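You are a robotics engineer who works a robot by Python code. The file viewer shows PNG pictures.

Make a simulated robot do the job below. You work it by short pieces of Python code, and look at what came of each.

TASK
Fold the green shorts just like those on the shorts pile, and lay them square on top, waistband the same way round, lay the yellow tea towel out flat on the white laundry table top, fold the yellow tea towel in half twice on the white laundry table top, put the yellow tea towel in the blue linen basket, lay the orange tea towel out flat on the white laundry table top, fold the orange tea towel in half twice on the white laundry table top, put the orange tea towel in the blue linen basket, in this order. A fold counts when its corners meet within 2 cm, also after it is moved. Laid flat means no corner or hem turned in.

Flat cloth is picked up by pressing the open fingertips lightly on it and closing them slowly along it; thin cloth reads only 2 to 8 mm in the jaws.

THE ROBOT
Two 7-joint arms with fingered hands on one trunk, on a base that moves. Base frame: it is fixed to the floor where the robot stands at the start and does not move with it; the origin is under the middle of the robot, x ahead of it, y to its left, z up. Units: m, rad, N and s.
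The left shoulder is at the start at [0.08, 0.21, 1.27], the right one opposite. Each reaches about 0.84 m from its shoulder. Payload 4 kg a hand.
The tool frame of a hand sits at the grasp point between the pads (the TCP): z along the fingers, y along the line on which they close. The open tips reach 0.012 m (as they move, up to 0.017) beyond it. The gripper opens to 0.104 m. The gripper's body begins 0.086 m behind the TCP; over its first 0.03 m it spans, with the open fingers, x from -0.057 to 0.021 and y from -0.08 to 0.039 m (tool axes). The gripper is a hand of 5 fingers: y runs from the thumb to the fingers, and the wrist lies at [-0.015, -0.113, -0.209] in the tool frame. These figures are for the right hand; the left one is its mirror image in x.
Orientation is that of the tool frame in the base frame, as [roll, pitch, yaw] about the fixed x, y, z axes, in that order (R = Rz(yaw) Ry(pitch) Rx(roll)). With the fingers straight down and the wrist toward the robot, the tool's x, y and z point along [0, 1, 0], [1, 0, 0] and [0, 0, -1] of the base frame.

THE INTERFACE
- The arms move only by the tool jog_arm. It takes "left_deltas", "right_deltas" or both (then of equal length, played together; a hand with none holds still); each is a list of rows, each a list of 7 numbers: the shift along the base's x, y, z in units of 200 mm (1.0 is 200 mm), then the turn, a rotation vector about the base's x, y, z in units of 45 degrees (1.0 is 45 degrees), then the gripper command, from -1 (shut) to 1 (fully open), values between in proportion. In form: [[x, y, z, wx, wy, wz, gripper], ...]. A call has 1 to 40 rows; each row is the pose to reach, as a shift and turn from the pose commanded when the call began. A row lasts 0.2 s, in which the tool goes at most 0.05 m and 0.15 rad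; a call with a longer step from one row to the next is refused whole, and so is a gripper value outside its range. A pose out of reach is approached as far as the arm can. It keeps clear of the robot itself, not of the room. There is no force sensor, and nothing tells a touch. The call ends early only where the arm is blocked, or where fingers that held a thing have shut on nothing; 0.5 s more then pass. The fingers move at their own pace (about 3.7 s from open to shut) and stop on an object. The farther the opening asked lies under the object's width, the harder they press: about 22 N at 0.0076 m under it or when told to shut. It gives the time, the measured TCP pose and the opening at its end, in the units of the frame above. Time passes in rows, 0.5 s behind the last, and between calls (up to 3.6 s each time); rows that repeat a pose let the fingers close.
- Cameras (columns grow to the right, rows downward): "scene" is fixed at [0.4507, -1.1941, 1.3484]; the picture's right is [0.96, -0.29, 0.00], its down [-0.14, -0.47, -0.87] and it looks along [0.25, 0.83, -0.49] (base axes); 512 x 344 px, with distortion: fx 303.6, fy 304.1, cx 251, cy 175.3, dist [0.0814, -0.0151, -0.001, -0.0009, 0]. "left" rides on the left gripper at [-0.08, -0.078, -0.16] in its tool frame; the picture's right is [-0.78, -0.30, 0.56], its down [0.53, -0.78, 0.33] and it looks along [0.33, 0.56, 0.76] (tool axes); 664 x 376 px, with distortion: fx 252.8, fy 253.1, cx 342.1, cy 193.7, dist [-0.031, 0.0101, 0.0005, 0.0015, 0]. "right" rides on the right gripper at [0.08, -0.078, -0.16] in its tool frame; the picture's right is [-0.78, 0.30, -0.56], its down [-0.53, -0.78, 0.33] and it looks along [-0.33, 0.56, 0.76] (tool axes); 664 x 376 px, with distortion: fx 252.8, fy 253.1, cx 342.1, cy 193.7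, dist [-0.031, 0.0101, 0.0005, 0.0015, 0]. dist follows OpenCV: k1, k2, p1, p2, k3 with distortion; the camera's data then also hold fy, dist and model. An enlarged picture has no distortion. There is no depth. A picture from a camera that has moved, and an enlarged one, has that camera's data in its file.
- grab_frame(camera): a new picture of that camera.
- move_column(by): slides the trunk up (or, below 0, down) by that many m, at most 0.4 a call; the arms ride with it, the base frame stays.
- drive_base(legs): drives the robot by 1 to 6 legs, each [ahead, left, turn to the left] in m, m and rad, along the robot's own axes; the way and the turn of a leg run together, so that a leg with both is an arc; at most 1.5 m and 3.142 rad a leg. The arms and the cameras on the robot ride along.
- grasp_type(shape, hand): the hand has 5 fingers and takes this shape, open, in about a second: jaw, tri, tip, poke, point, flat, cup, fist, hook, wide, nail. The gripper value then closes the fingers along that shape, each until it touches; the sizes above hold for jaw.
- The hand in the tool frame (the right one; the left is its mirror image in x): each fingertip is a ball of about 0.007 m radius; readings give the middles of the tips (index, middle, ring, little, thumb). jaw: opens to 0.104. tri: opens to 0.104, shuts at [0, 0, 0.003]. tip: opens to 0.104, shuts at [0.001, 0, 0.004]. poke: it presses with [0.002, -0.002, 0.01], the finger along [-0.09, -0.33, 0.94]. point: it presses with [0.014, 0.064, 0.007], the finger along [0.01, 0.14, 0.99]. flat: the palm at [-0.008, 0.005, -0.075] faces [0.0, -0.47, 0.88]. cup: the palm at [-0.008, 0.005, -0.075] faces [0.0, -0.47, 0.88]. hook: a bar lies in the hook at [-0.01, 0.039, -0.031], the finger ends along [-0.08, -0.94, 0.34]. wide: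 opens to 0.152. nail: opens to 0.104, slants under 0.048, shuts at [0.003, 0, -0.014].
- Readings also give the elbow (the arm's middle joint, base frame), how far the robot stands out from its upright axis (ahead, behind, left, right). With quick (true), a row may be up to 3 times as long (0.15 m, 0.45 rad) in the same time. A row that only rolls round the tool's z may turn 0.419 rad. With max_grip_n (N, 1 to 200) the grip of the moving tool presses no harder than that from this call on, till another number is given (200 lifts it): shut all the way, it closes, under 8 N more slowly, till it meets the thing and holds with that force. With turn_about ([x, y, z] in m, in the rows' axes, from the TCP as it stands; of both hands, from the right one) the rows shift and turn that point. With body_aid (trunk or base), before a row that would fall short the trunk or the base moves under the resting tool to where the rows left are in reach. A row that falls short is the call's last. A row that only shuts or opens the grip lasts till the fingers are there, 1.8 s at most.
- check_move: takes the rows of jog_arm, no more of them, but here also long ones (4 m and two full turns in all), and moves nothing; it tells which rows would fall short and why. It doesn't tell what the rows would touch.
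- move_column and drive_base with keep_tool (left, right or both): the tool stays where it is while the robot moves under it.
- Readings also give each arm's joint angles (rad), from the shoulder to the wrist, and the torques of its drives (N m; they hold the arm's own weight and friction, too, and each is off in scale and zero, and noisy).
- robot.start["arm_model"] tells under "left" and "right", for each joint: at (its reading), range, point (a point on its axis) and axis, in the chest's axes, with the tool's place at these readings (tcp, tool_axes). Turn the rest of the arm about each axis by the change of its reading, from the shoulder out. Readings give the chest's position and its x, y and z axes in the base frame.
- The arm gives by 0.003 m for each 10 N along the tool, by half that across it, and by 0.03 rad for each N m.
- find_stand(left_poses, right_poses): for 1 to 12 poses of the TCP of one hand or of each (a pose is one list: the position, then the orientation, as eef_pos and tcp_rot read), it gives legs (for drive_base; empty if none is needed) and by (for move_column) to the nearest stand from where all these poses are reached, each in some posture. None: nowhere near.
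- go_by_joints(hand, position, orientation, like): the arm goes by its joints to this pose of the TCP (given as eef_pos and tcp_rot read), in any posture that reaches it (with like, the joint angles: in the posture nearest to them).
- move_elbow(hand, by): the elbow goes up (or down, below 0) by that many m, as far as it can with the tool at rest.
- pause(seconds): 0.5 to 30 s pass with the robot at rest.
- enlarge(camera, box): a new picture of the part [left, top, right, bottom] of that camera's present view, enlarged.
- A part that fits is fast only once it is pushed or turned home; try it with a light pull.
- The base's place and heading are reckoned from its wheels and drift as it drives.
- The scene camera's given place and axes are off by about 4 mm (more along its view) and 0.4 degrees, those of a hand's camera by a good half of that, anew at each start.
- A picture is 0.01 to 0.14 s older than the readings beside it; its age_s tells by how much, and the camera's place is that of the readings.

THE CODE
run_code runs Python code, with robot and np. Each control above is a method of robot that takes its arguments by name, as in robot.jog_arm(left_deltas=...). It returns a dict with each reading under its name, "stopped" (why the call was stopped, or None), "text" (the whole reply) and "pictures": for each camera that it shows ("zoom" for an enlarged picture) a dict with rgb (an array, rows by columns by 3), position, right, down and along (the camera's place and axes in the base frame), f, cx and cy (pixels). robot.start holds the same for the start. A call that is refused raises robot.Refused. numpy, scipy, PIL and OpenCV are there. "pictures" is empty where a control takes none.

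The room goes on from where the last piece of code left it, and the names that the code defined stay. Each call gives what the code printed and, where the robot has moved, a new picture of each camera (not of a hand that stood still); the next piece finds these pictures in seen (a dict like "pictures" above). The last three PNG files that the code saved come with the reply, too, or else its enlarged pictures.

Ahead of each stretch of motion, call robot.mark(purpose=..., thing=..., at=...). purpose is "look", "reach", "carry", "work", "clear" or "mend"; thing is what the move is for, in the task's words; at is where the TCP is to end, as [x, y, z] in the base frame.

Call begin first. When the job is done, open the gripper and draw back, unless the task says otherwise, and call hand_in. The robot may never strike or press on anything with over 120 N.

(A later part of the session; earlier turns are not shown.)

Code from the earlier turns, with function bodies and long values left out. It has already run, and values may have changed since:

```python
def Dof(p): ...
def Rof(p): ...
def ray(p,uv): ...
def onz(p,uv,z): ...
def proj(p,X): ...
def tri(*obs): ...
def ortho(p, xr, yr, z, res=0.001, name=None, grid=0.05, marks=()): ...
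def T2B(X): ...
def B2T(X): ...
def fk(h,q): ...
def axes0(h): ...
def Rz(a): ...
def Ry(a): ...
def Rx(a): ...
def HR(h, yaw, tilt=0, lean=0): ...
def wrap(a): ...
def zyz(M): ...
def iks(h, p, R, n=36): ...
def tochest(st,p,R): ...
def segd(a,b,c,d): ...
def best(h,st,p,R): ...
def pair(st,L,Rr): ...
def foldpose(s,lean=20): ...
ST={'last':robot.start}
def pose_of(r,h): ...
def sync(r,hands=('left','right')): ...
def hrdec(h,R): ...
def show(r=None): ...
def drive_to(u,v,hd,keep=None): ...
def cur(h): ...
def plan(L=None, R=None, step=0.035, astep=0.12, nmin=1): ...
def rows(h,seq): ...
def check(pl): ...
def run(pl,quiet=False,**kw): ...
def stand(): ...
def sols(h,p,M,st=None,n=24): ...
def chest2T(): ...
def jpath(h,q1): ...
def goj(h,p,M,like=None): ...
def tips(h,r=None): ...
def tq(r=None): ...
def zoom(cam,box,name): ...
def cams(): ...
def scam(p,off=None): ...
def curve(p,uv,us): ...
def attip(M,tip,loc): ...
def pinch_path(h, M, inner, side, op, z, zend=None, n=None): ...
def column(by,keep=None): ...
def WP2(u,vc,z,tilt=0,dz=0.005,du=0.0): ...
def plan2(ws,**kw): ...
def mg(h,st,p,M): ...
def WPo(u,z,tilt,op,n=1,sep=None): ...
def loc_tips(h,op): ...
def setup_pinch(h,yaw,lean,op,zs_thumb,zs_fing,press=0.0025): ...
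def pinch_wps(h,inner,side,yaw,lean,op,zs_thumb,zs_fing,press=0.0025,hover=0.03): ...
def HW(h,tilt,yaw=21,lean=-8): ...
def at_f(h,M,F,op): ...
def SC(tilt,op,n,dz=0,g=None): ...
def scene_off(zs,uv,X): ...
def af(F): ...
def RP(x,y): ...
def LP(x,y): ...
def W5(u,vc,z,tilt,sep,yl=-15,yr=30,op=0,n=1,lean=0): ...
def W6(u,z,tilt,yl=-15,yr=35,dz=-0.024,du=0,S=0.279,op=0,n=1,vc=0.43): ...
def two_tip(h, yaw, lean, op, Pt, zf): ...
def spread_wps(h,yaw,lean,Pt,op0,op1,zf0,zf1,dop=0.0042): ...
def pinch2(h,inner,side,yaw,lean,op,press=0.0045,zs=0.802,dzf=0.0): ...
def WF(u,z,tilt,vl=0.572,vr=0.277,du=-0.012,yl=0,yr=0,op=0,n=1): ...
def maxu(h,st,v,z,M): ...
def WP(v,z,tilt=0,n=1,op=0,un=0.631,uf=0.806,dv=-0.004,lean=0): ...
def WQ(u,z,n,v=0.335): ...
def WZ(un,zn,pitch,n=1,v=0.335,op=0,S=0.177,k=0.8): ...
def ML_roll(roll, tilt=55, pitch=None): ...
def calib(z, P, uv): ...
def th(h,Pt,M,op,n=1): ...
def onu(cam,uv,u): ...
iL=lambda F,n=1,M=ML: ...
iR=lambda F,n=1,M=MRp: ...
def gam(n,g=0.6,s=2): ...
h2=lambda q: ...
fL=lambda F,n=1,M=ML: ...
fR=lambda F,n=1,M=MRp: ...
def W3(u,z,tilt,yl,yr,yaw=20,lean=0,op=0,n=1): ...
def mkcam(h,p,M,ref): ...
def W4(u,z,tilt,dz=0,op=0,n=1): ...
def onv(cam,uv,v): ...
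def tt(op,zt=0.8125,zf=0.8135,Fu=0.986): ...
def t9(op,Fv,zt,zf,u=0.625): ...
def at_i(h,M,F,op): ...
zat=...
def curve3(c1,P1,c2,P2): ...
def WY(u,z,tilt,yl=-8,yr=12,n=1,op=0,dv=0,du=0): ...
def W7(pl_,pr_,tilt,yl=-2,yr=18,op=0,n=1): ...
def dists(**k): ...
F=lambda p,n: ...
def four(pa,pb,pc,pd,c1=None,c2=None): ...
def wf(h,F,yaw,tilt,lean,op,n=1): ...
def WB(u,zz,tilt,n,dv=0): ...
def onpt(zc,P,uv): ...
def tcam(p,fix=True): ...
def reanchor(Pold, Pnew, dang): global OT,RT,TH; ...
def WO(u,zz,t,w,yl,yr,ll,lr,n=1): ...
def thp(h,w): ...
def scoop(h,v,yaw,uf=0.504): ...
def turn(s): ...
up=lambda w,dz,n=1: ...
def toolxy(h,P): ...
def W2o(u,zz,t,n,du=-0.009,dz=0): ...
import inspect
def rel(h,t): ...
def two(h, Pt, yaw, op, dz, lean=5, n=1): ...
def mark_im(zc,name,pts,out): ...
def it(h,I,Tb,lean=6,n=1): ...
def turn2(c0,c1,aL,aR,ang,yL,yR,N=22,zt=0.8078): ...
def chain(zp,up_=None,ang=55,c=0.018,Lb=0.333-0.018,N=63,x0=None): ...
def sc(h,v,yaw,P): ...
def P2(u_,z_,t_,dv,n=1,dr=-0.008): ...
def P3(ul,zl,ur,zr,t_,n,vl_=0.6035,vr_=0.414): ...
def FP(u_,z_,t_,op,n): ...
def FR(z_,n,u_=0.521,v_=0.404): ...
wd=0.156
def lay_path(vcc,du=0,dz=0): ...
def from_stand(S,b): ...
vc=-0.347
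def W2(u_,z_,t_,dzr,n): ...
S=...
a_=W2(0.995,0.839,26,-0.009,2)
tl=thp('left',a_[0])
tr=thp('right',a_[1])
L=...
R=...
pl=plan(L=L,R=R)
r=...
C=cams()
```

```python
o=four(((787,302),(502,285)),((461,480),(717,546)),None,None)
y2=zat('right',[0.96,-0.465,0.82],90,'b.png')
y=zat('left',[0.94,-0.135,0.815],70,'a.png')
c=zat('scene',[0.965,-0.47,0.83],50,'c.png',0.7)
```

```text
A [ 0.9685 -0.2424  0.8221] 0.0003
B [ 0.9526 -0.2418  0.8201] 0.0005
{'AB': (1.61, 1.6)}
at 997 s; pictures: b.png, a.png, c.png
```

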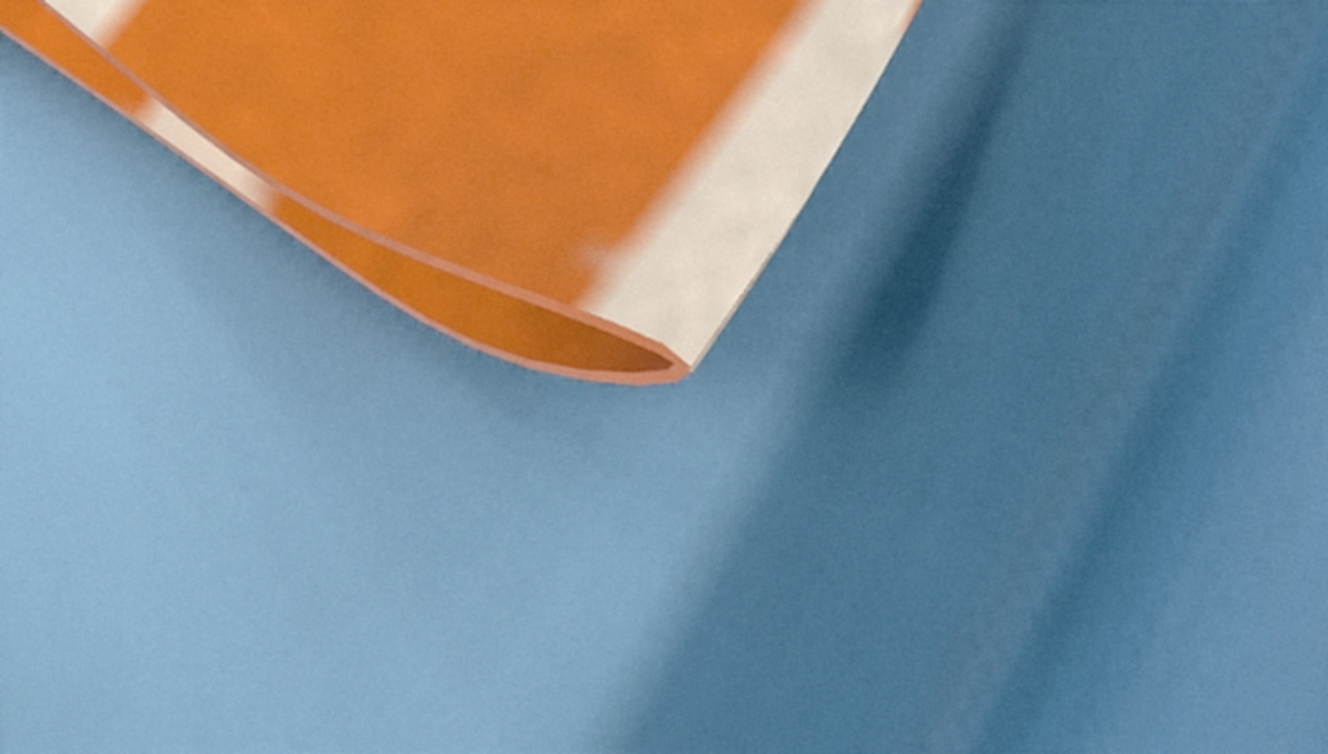

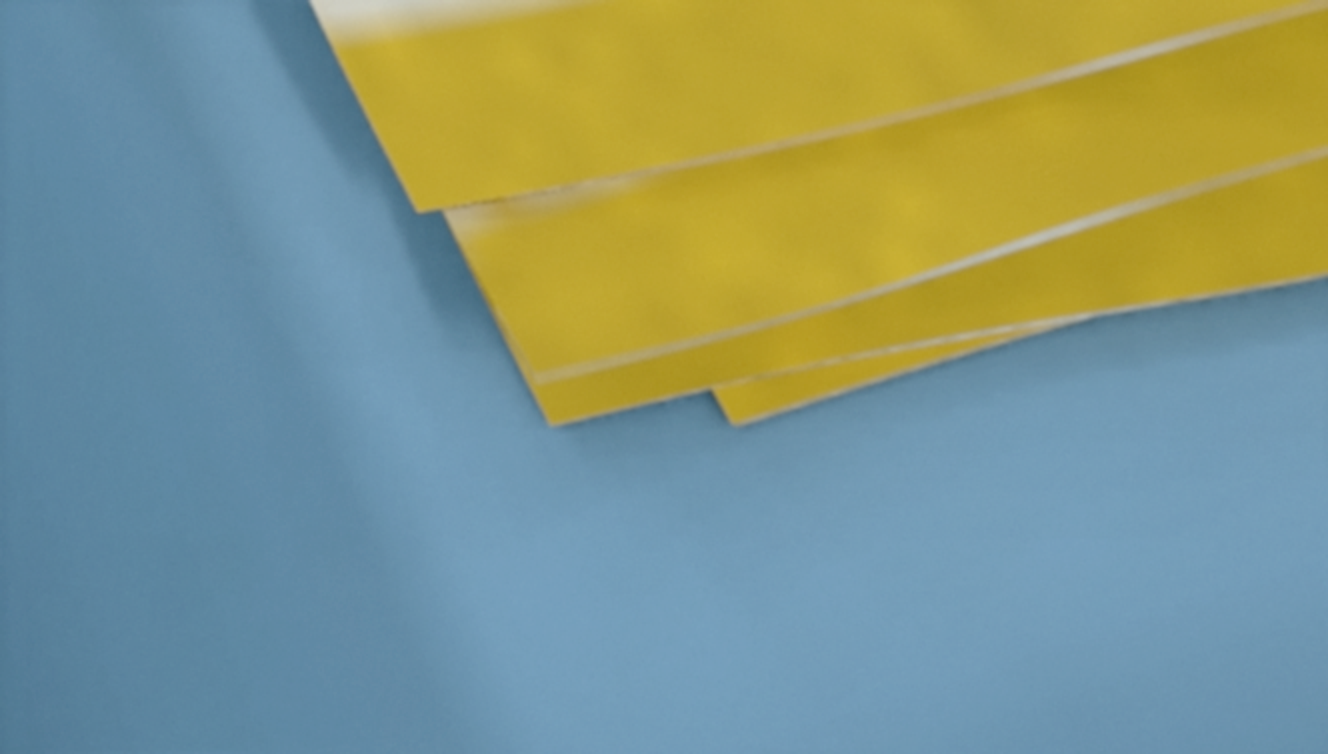

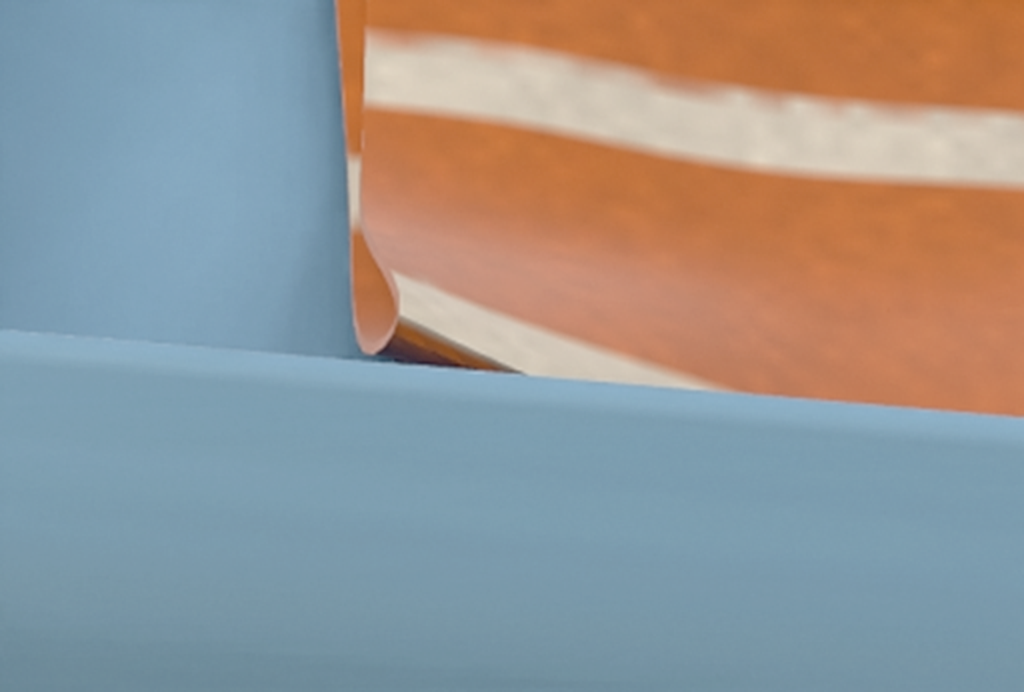

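```python
PX={'A':(417,212),'B':(535,381),'C':(552,426),'D':(736,426)}
ZZ={'A':0.818,'B':0.821,'C':0.812,'D':0.809}
Q={k:onz(y,h2(PX[k]),ZZ[k]) for k in PX}
for k in Q: print(k,Q[k].round(4))
print({a+b:round(100*float(np.linalg.norm(Q[a]-Q[b])),2) for a in Q for b in Q if a<b})
print(C['left']['position'],C['right']['position'])
c=zat('scene',[0.94,-0.145,0.815],36,'c.png',0.7)
ortho(C['left'],(0.90,1.16),(-0.40,-0.08),0.815,0.0003,'a.png',0.01);
```

```text
A [ 0.9515 -0.1278  0.818 ]
B [ 0.9414 -0.1302  0.821 ]
C [ 0.9409 -0.1281  0.812 ]
D [ 0.9384 -0.1365  0.809 ]
{'AB': 1.08, 'AC': 1.22, 'AD': 1.81, 'BC': 0.93, 'BD': 1.39, 'CD': 0.92}
[ 0.8855 -0.1915  1.1145] [ 0.8718 -0.3803  1.1143]
at 997 s; pictures: c.png, a.png
```

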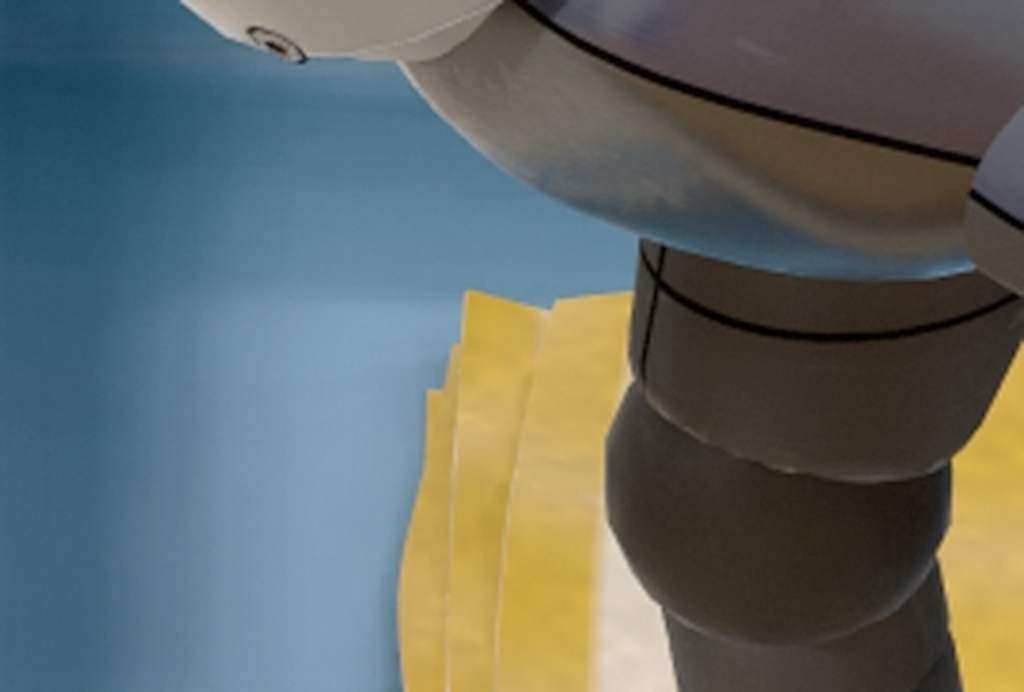

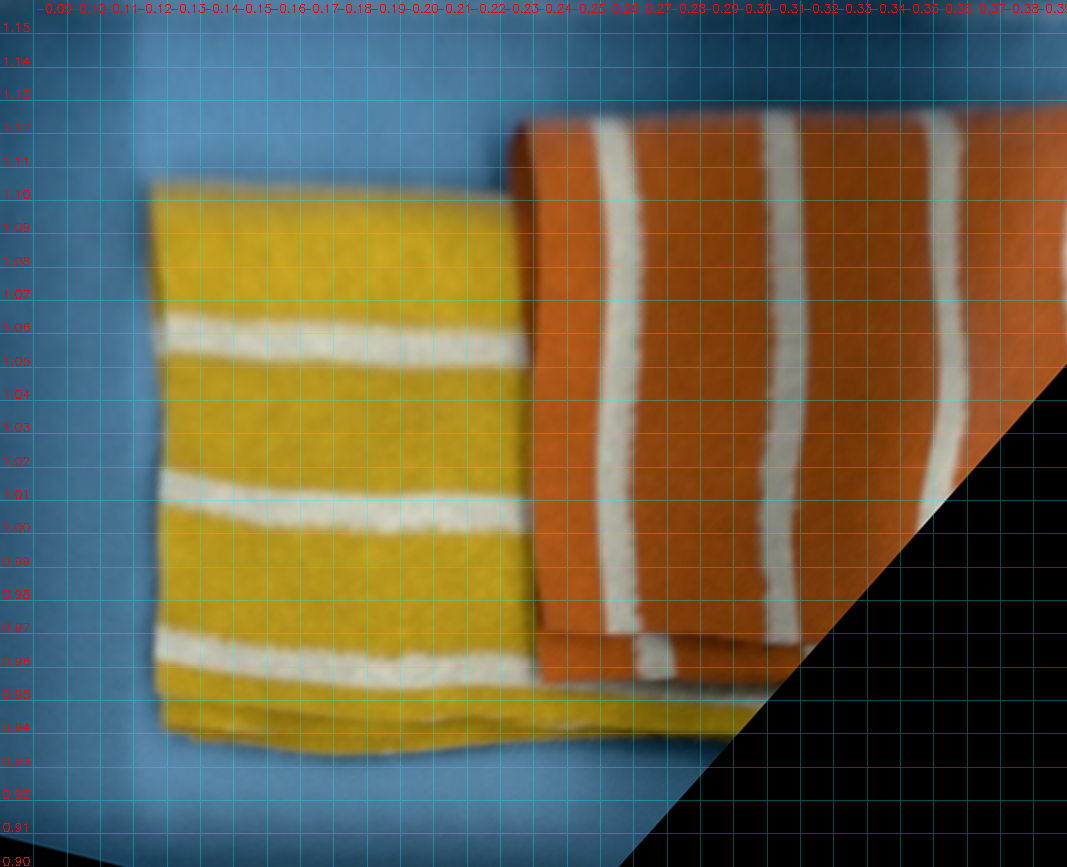

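```python
SX={'A':(553,302),'B':(467,290),'C':(451,347),'D':(429,391)}
# shift the scene camera so that the lowest corner lies on the basket floor
Dp=onz(y,h2(PX['D']),0.8088); cs=onpt(c,Dp,h2(SX['D']))
Q={}
for k in PX: Q[k],e=tri((y,h2(PX[k])),(cs,h2(SX[k]))); print(k,Q[k].round(4),e)
print({a+b:(round(100*float(np.linalg.norm(Q[a]-Q[b])),2),round(100*float(np.linalg.norm((Q[a]-Q[b])[:2])),2)) for a in Q for b in Q if a<b})
y2=zat('right',[0.945,-0.35,0.815],80,'b.png')
```

```text
A [ 0.9519 -0.1272  0.8153] [0.0002, 0.0002]
B [ 0.9421 -0.1295  0.8177] [0.0, 0.0]
C [ 0.9413 -0.1274  0.8087] [0.0002, 0.0002]
D [ 0.9384 -0.1364  0.8088] [0.0, 0.0]
{'AB': (1.04, 1.01), 'AC': (1.25, 1.06), 'AD': (1.76, 1.63), 'BC': (0.93, 0.22), 'BD': (1.18, 0.78), 'CD': (0.94, 0.94)}
at 997 s; pictures: b.png
```

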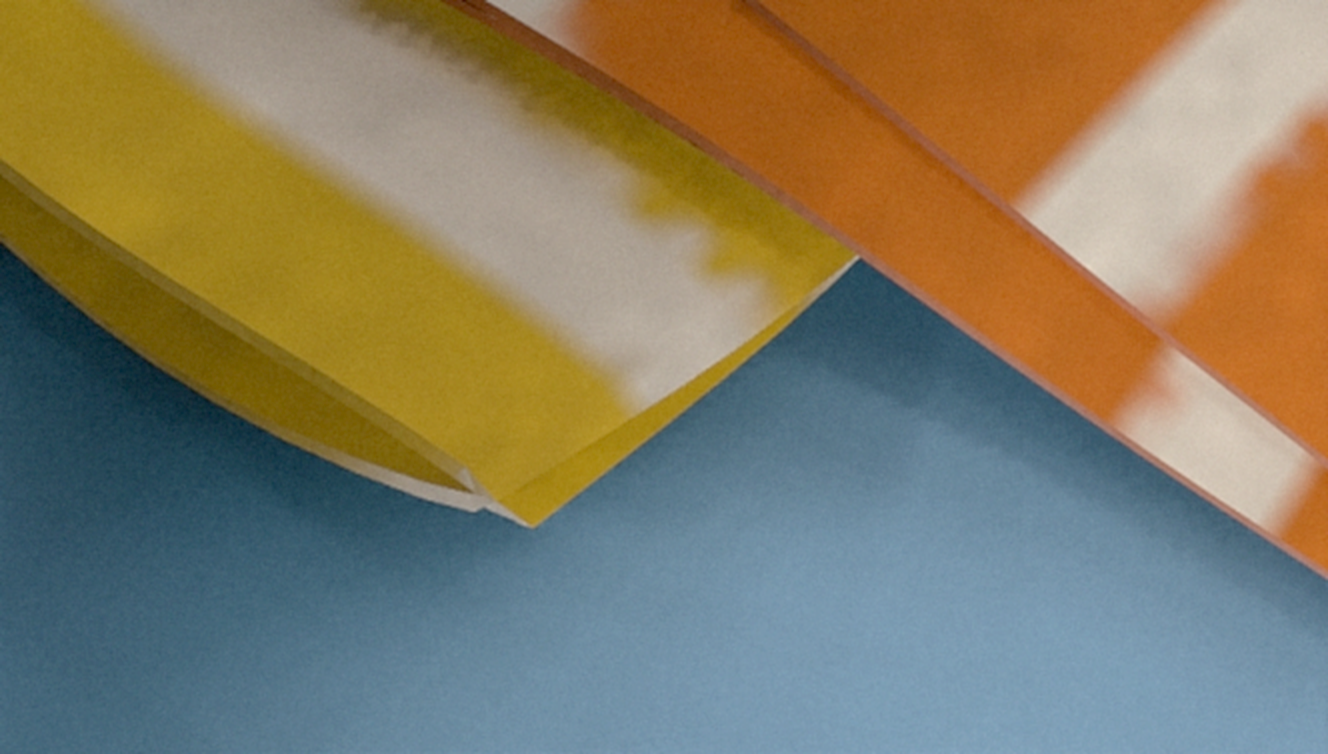

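```python
y2=zat('right',[0.96,-0.465,0.82],60,'b.png',0.6)
c=zat('scene',[0.965,-0.47,0.83],50,'c.png',0.7)
c2=zat('scene',[0.94,-0.145,0.815],36,'d.png',0.7)
dlt=onpt(c2,Dp,h2(SX['D']))['position']-c2['position']; print(dlt)
```

```text
[0.0076 0.001  0.0022]
at 997 s; pictures: b.png, c.png, d.png
```

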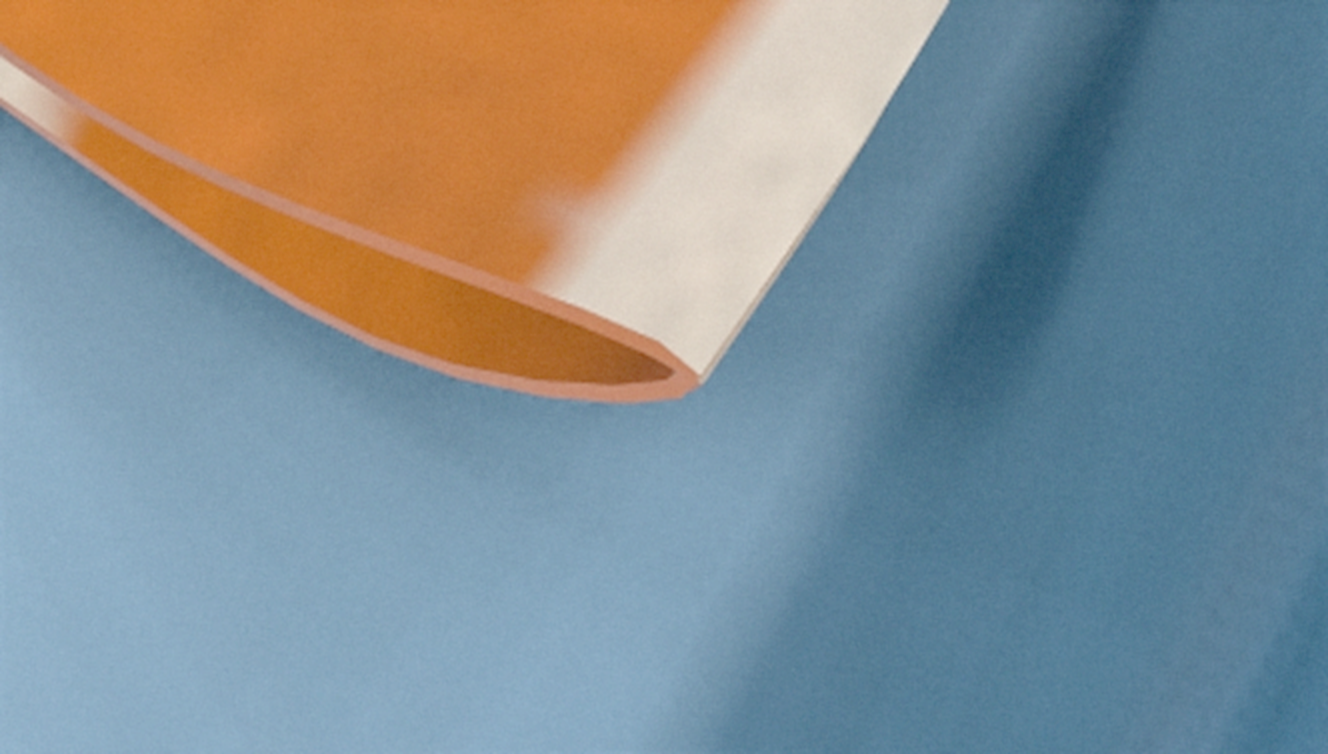

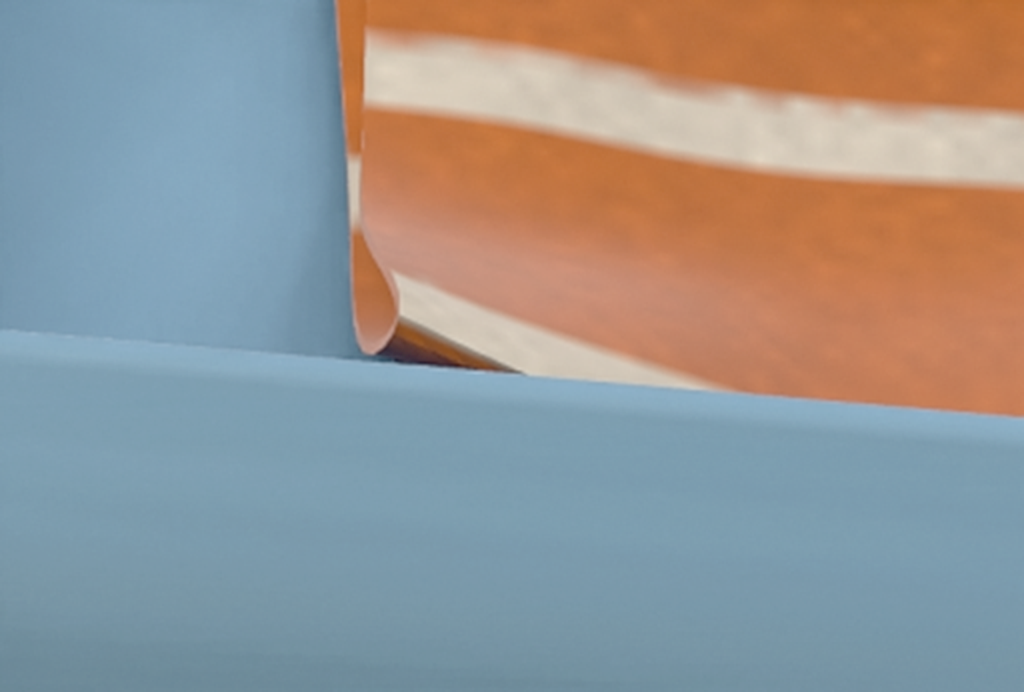

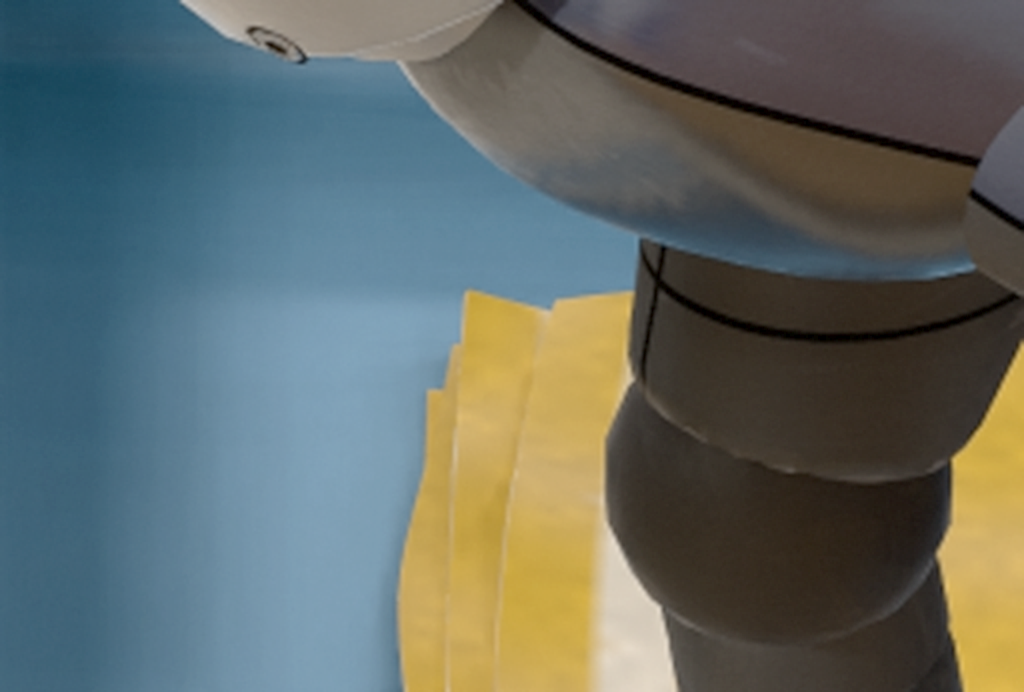

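```python
for d_ in (dlt,dlt+[0,0.006,0],np.array([0.004,0.012,0])):
    P,e=tri((y2,h2((700,379))),(scam(c,d_),h2((400,316)))); print(P.round(4),e)
```

```text
[ 0.9595 -0.4621  0.8306] [0.0013, 0.0013]
[ 0.9583 -0.4607  0.8355] [0.0017, 0.0017]
[ 0.9556 -0.4598  0.8387] [0.0001, 0.0001]
at 997 s; pictures: none, as the robot has not moved
```

```python
M=HR('right',15,16,22)
Tp=lambda u_,z_,n:th('right',[u_,-0.451,z_],M,0.04,n)
R=[Tp(0.972,0.89,3),Tp(0.971,0.842,2),Tp(0.968,0.826,2),Tp(0.9655,0.8142,2),Tp(0.9655,0.8142,11),Tp(0.966,0.828,2),Tp(0.966,0.89,2)]
w=R[3]; print((w[0]+np.array(ST['last']['right_fingertips'])@w[1].T).round(4))
box=np.array([[-0.058,0.03,-0.02],[-0.058,0.03,-0.06],[-0.057,0.03,-0.09],[-0.057,-0.04,-0.09],[-0.02,-0.068,-0.06],[-0.02,-0.08,-0.086]]); print((w[0]+box@w[1].T).round(3))
pl=plan(R=R); r=check(pl)
```

```text
[[ 1.0201 -0.4306  0.8283]
 [ 1.0228 -0.4474  0.8339]
 [ 1.024  -0.4608  0.843 ]
 [ 1.0237 -0.4704  0.859 ]
 [ 0.9603 -0.4524  0.8114]]
[[ 1.019 -0.483  0.871]
 [ 1.005 -0.472  0.907]
 [ 0.995 -0.462  0.933]
 [ 0.93  -0.479  0.914]
 [ 0.909 -0.461  0.866]
 [ 0.889 -0.456  0.886]]
25 rows: every row is in reach
right fingertips at the last pose, as now bent (base frame): [[0.734, -0.819, 0.904], [0.73, -0.834, 0.91], [0.725, -0.848, 0.919], [0.721, -0.856, 0.936], [0.671, -0.813, 0.889]]
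at 997 s; pictures: scene
```

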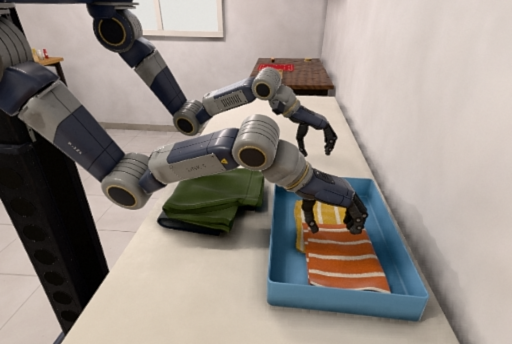

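```python
robot.mark(purpose='work',thing='orange tea towel',at=T2B(R[3][0]).tolist())
r=run(pl)
L=[([0.95,-0.16,0.965],HR('left',-4,20,0),0.06,3),([0.90,-0.19,0.955],HR('left',-8,30,0),0.07,3)]
R=[([0.95,-0.44,0.94],HR('right',10,22,10),0.06,3),([0.90,-0.44,0.955],HR('right',6,30,0),0.07,3)]
pl=plan(L=L,R=R); r=check(pl)
robot.mark(purpose='clear',thing='orange tea towel',at=T2B(R[-1][0]).tolist())
if 'every row' in r['text']: r=run(pl)
C=cams()
z=zat('left',[0.96,-0.245,0.82],60,'a.png')
y2=zat('right',[0.96,-0.46,0.82],70,'b.png',0.6)
z2=zat('right',[0.96,-0.245,0.82],60,'c.png')
```

```text
t 1002.3 stopped None base [ 0.3406 -0.2276] -2.42 chest z 1.2703
left T [ 0.9899 -0.1114  0.9706] err mm [-0.1 -1.4  0.6] rot err 0.1 open 0.0481 q [0.168, 0.651, -0.468, 1.403, 0.014, -1.211, 0.367] elbow [0.5925 0.0072 1.021 ]
right T [ 0.9896 -0.4441  0.9003] err mm [-0.9 -0.8  0.1] rot err 0.2 open 0.0384 q [-0.326, 0.456, 0.358, 1.312, -0.208, -0.749, -0.386] elbow [ 0.5204 -0.4029  0.993 ]
6 rows: every row is in reach
left fingertips at the last pose, as now bent (base frame): [[0.746, -0.57, 0.968], [0.756, -0.556, 0.968], [0.764, -0.541, 0.971], [0.767, -0.527, 0.983], [0.703, -0.534, 0.937]]
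right fingertips at the last pose, as now bent (base frame): [[0.647, -0.779, 0.965], [0.641, -0.795, 0.965], [0.635, -0.811, 0.969], [0.626, -0.823, 0.982], [0.599, -0.768, 0.937]]
t 1004.1 stopped None base [ 0.3406 -0.2276] -2.42 chest z 1.2704
left T [ 0.8996 -0.192   0.9558] err mm [-0.4 -2.   0.8] rot err 0.2 open 0.0699 q [0.126, 0.155, -0.581, 1.751, -0.403, -0.799, 0.508] elbow [ 0.4563 -0.01    0.971 ]
right T [ 0.8999 -0.4414  0.9551] err mm [-0.1 -1.4  0.1] rot err 0.1 open 0.0688 q [-0.302, 0.099, 0.412, 1.787, 0.312, -0.75, -0.368] elbow [ 0.4205 -0.4321  0.97  ]
at 1004 s; pictures: scene, right, left, a.png, b.png, c.png
```

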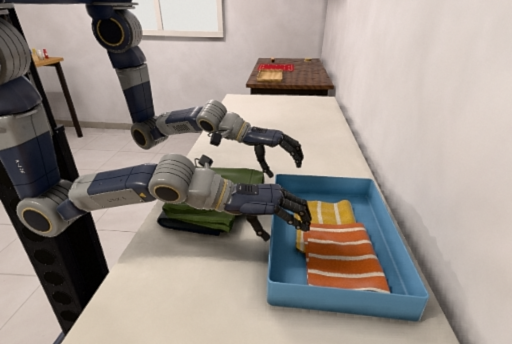

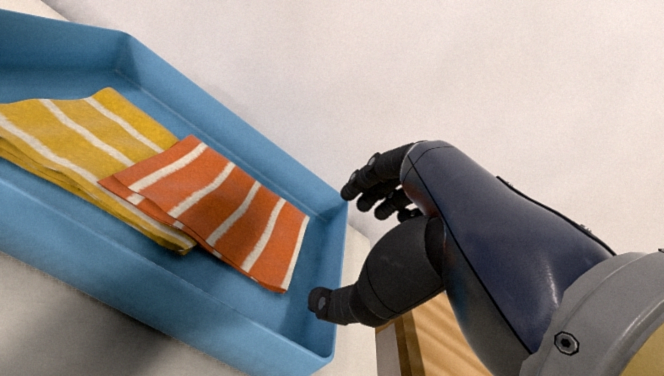

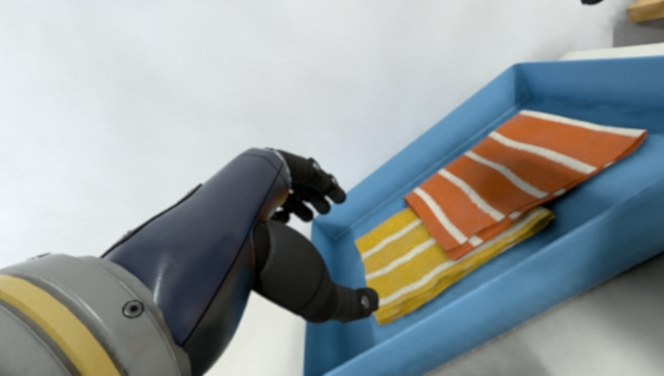

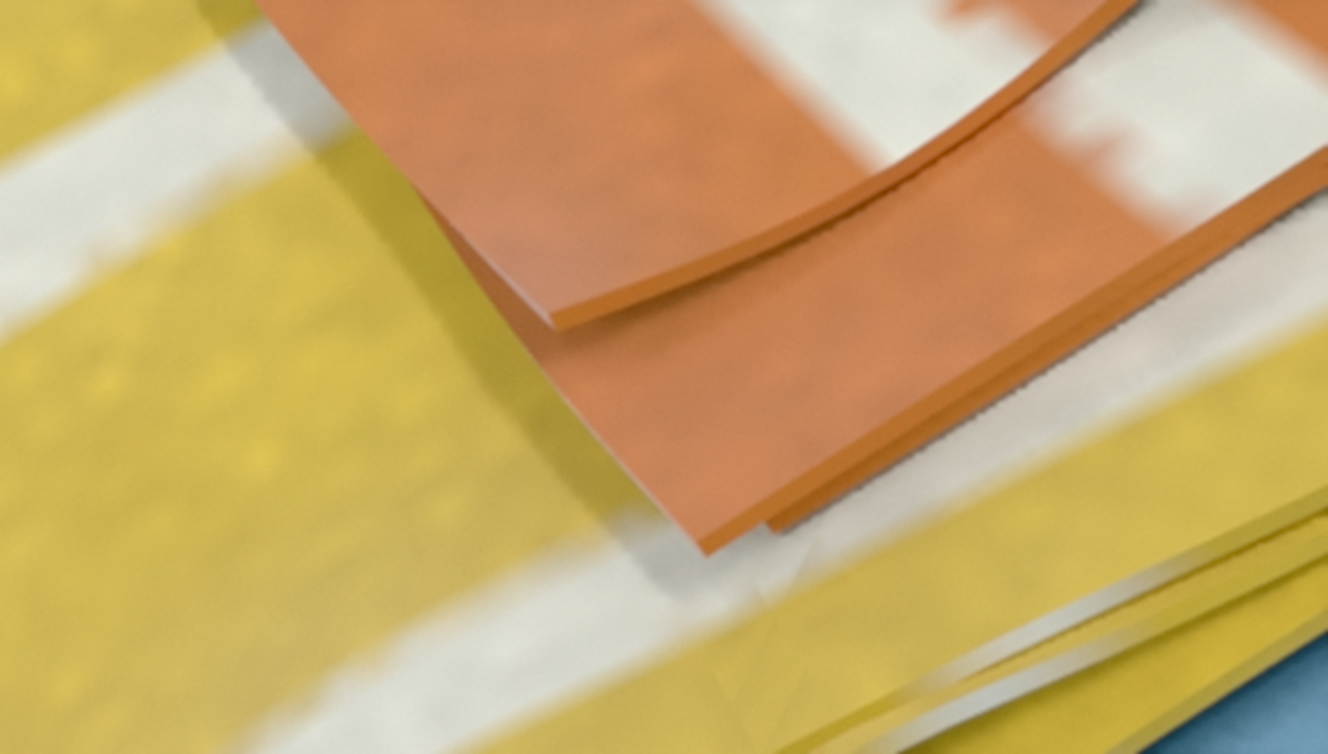

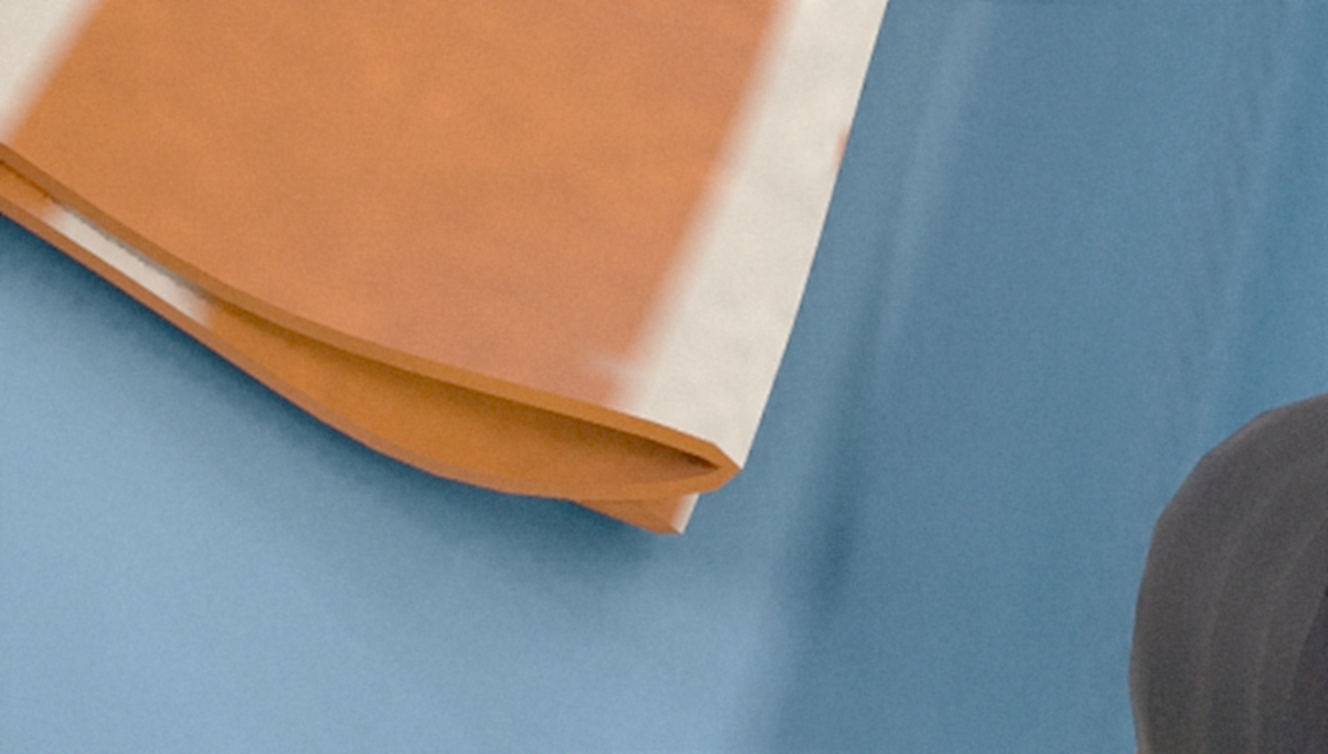

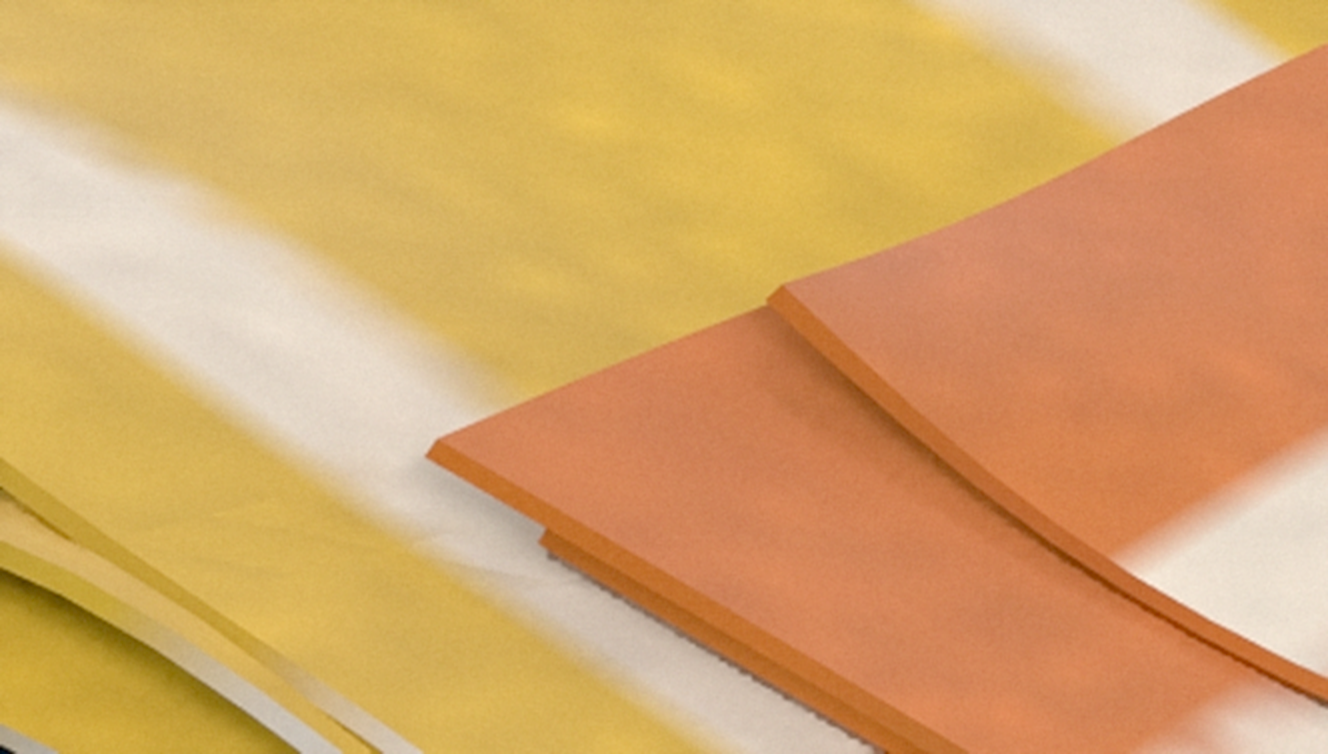

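```python
o=four(((776,292),(554,320)),((432,448),(704,547)),None,((543,539),(776,526)))
y=zat('left',[0.96,-0.46,0.82],60,'a.png',0.6)
c=zat('scene',[0.965,-0.47,0.83],50,'c.png',0.7)
```

```text
A [ 0.968  -0.242   0.8206] 0.0
B [ 0.9518 -0.2414  0.8188] 0.0002
D [ 0.955  -0.2448  0.8137] 0.0002
{'AB': (1.63, 1.62), 'AD': (1.5, 1.33), 'BD': (0.68, 0.46)}
at 1004 s; pictures: a.png, c.png
```

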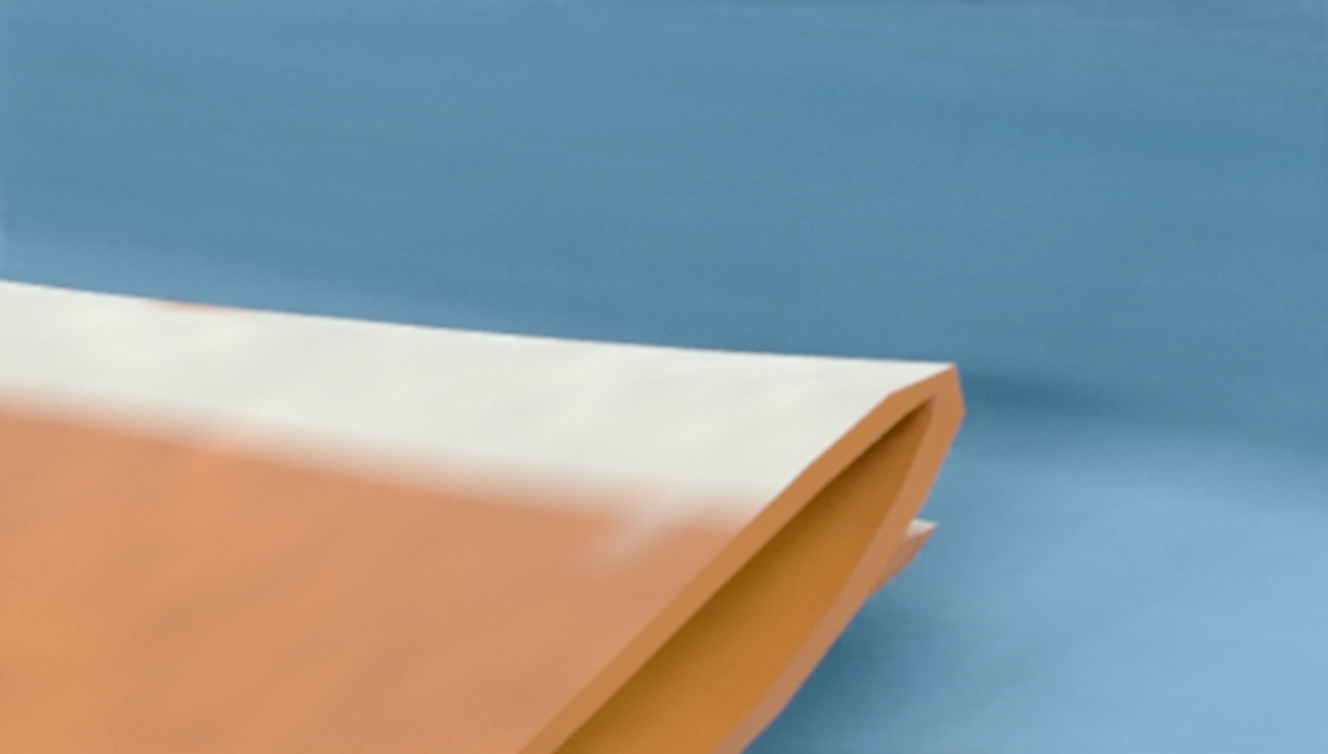

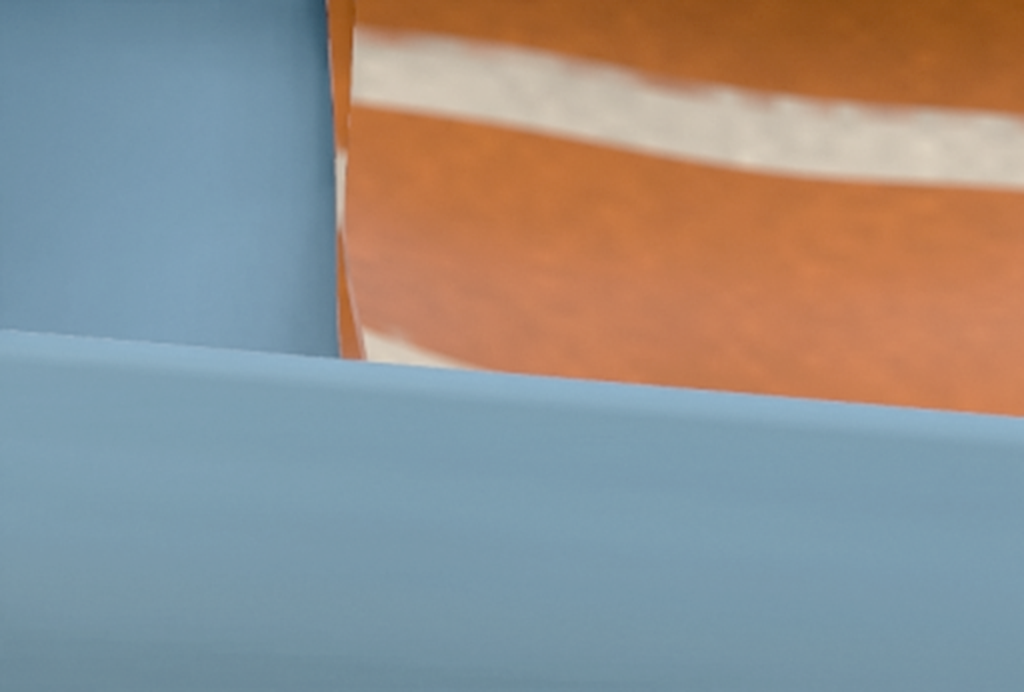

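```python
o=four(((740,468),(955,366)),((681,533),(936,524)),None,None,c1=y2,c2=y)
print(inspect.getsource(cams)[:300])
```

```text
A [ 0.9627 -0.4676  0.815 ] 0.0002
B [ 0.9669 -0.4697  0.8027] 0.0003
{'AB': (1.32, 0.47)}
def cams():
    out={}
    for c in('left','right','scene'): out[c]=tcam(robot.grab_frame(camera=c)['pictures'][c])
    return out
at 1004 s; pictures: none, as the robot has not moved
```

```python
L=[([0.83,-0.11,1.03],HR('left',-4,22,0),0.09,4),([0.76,0.0,1.10],HR('left',0,12,0),0.104,4)]
R=[([0.83,-0.43,1.03],HR('right',4,22,0),0.09,4),([0.76,-0.40,1.10],HR('right',0,12,0),0.104,4)]
pl=plan(L=L,R=R); r=check(pl)
robot.mark(purpose='clear',thing='blue linen basket',at=T2B(R[-1][0]).tolist())
if 'every row' in r['text']: r=run(pl)
C=cams()
ortho(C['right'],(0.48,1.2),(-0.55,0.10),0.85,0.0009,'b.png',0.05)
ortho(C['left'],(0.48,1.2),(-0.55,0.10),0.85,0.0009,'a.png',0.05)
c=zat('scene',[0.85,-0.25,0.83],300,'c.png',0.8)
```

```text
9 rows: every row is in reach
left fingertips at the last pose, as now bent (base frame): [[0.712, -0.341, 1.105], [0.719, -0.326, 1.105], [0.726, -0.31, 1.108], [0.731, -0.296, 1.123], [0.639, -0.301, 1.089]]
right fingertips at the last pose, as now bent (base frame): [[0.551, -0.694, 1.105], [0.543, -0.71, 1.105], [0.536, -0.725, 1.109], [0.528, -0.737, 1.121], [0.472, -0.665, 1.088]]
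t 1006.5 stopped None base [ 0.3406 -0.2276] -2.42 chest z 1.2705
left T [ 0.7595 -0.0017  1.1009] err mm [-0.5 -1.7  0.9] rot err 0.2 open 0.1019 q [0.501, 0.45, -0.278, 2.403, 0.258, -1.962, 0.049] elbow [0.5263 0.0319 0.992 ]
right T [ 0.759  -0.4011  1.1007] err mm [-1.  -1.1  0.7] rot err 0.3 open 0.0959 q [-0.412, 0.463, 0.253, 2.36, -0.199, -1.934, -0.061] elbow [ 0.5185 -0.3962  0.993 ]
at 1008 s; pictures: scene, right, left, b.png, a.png, c.png
```

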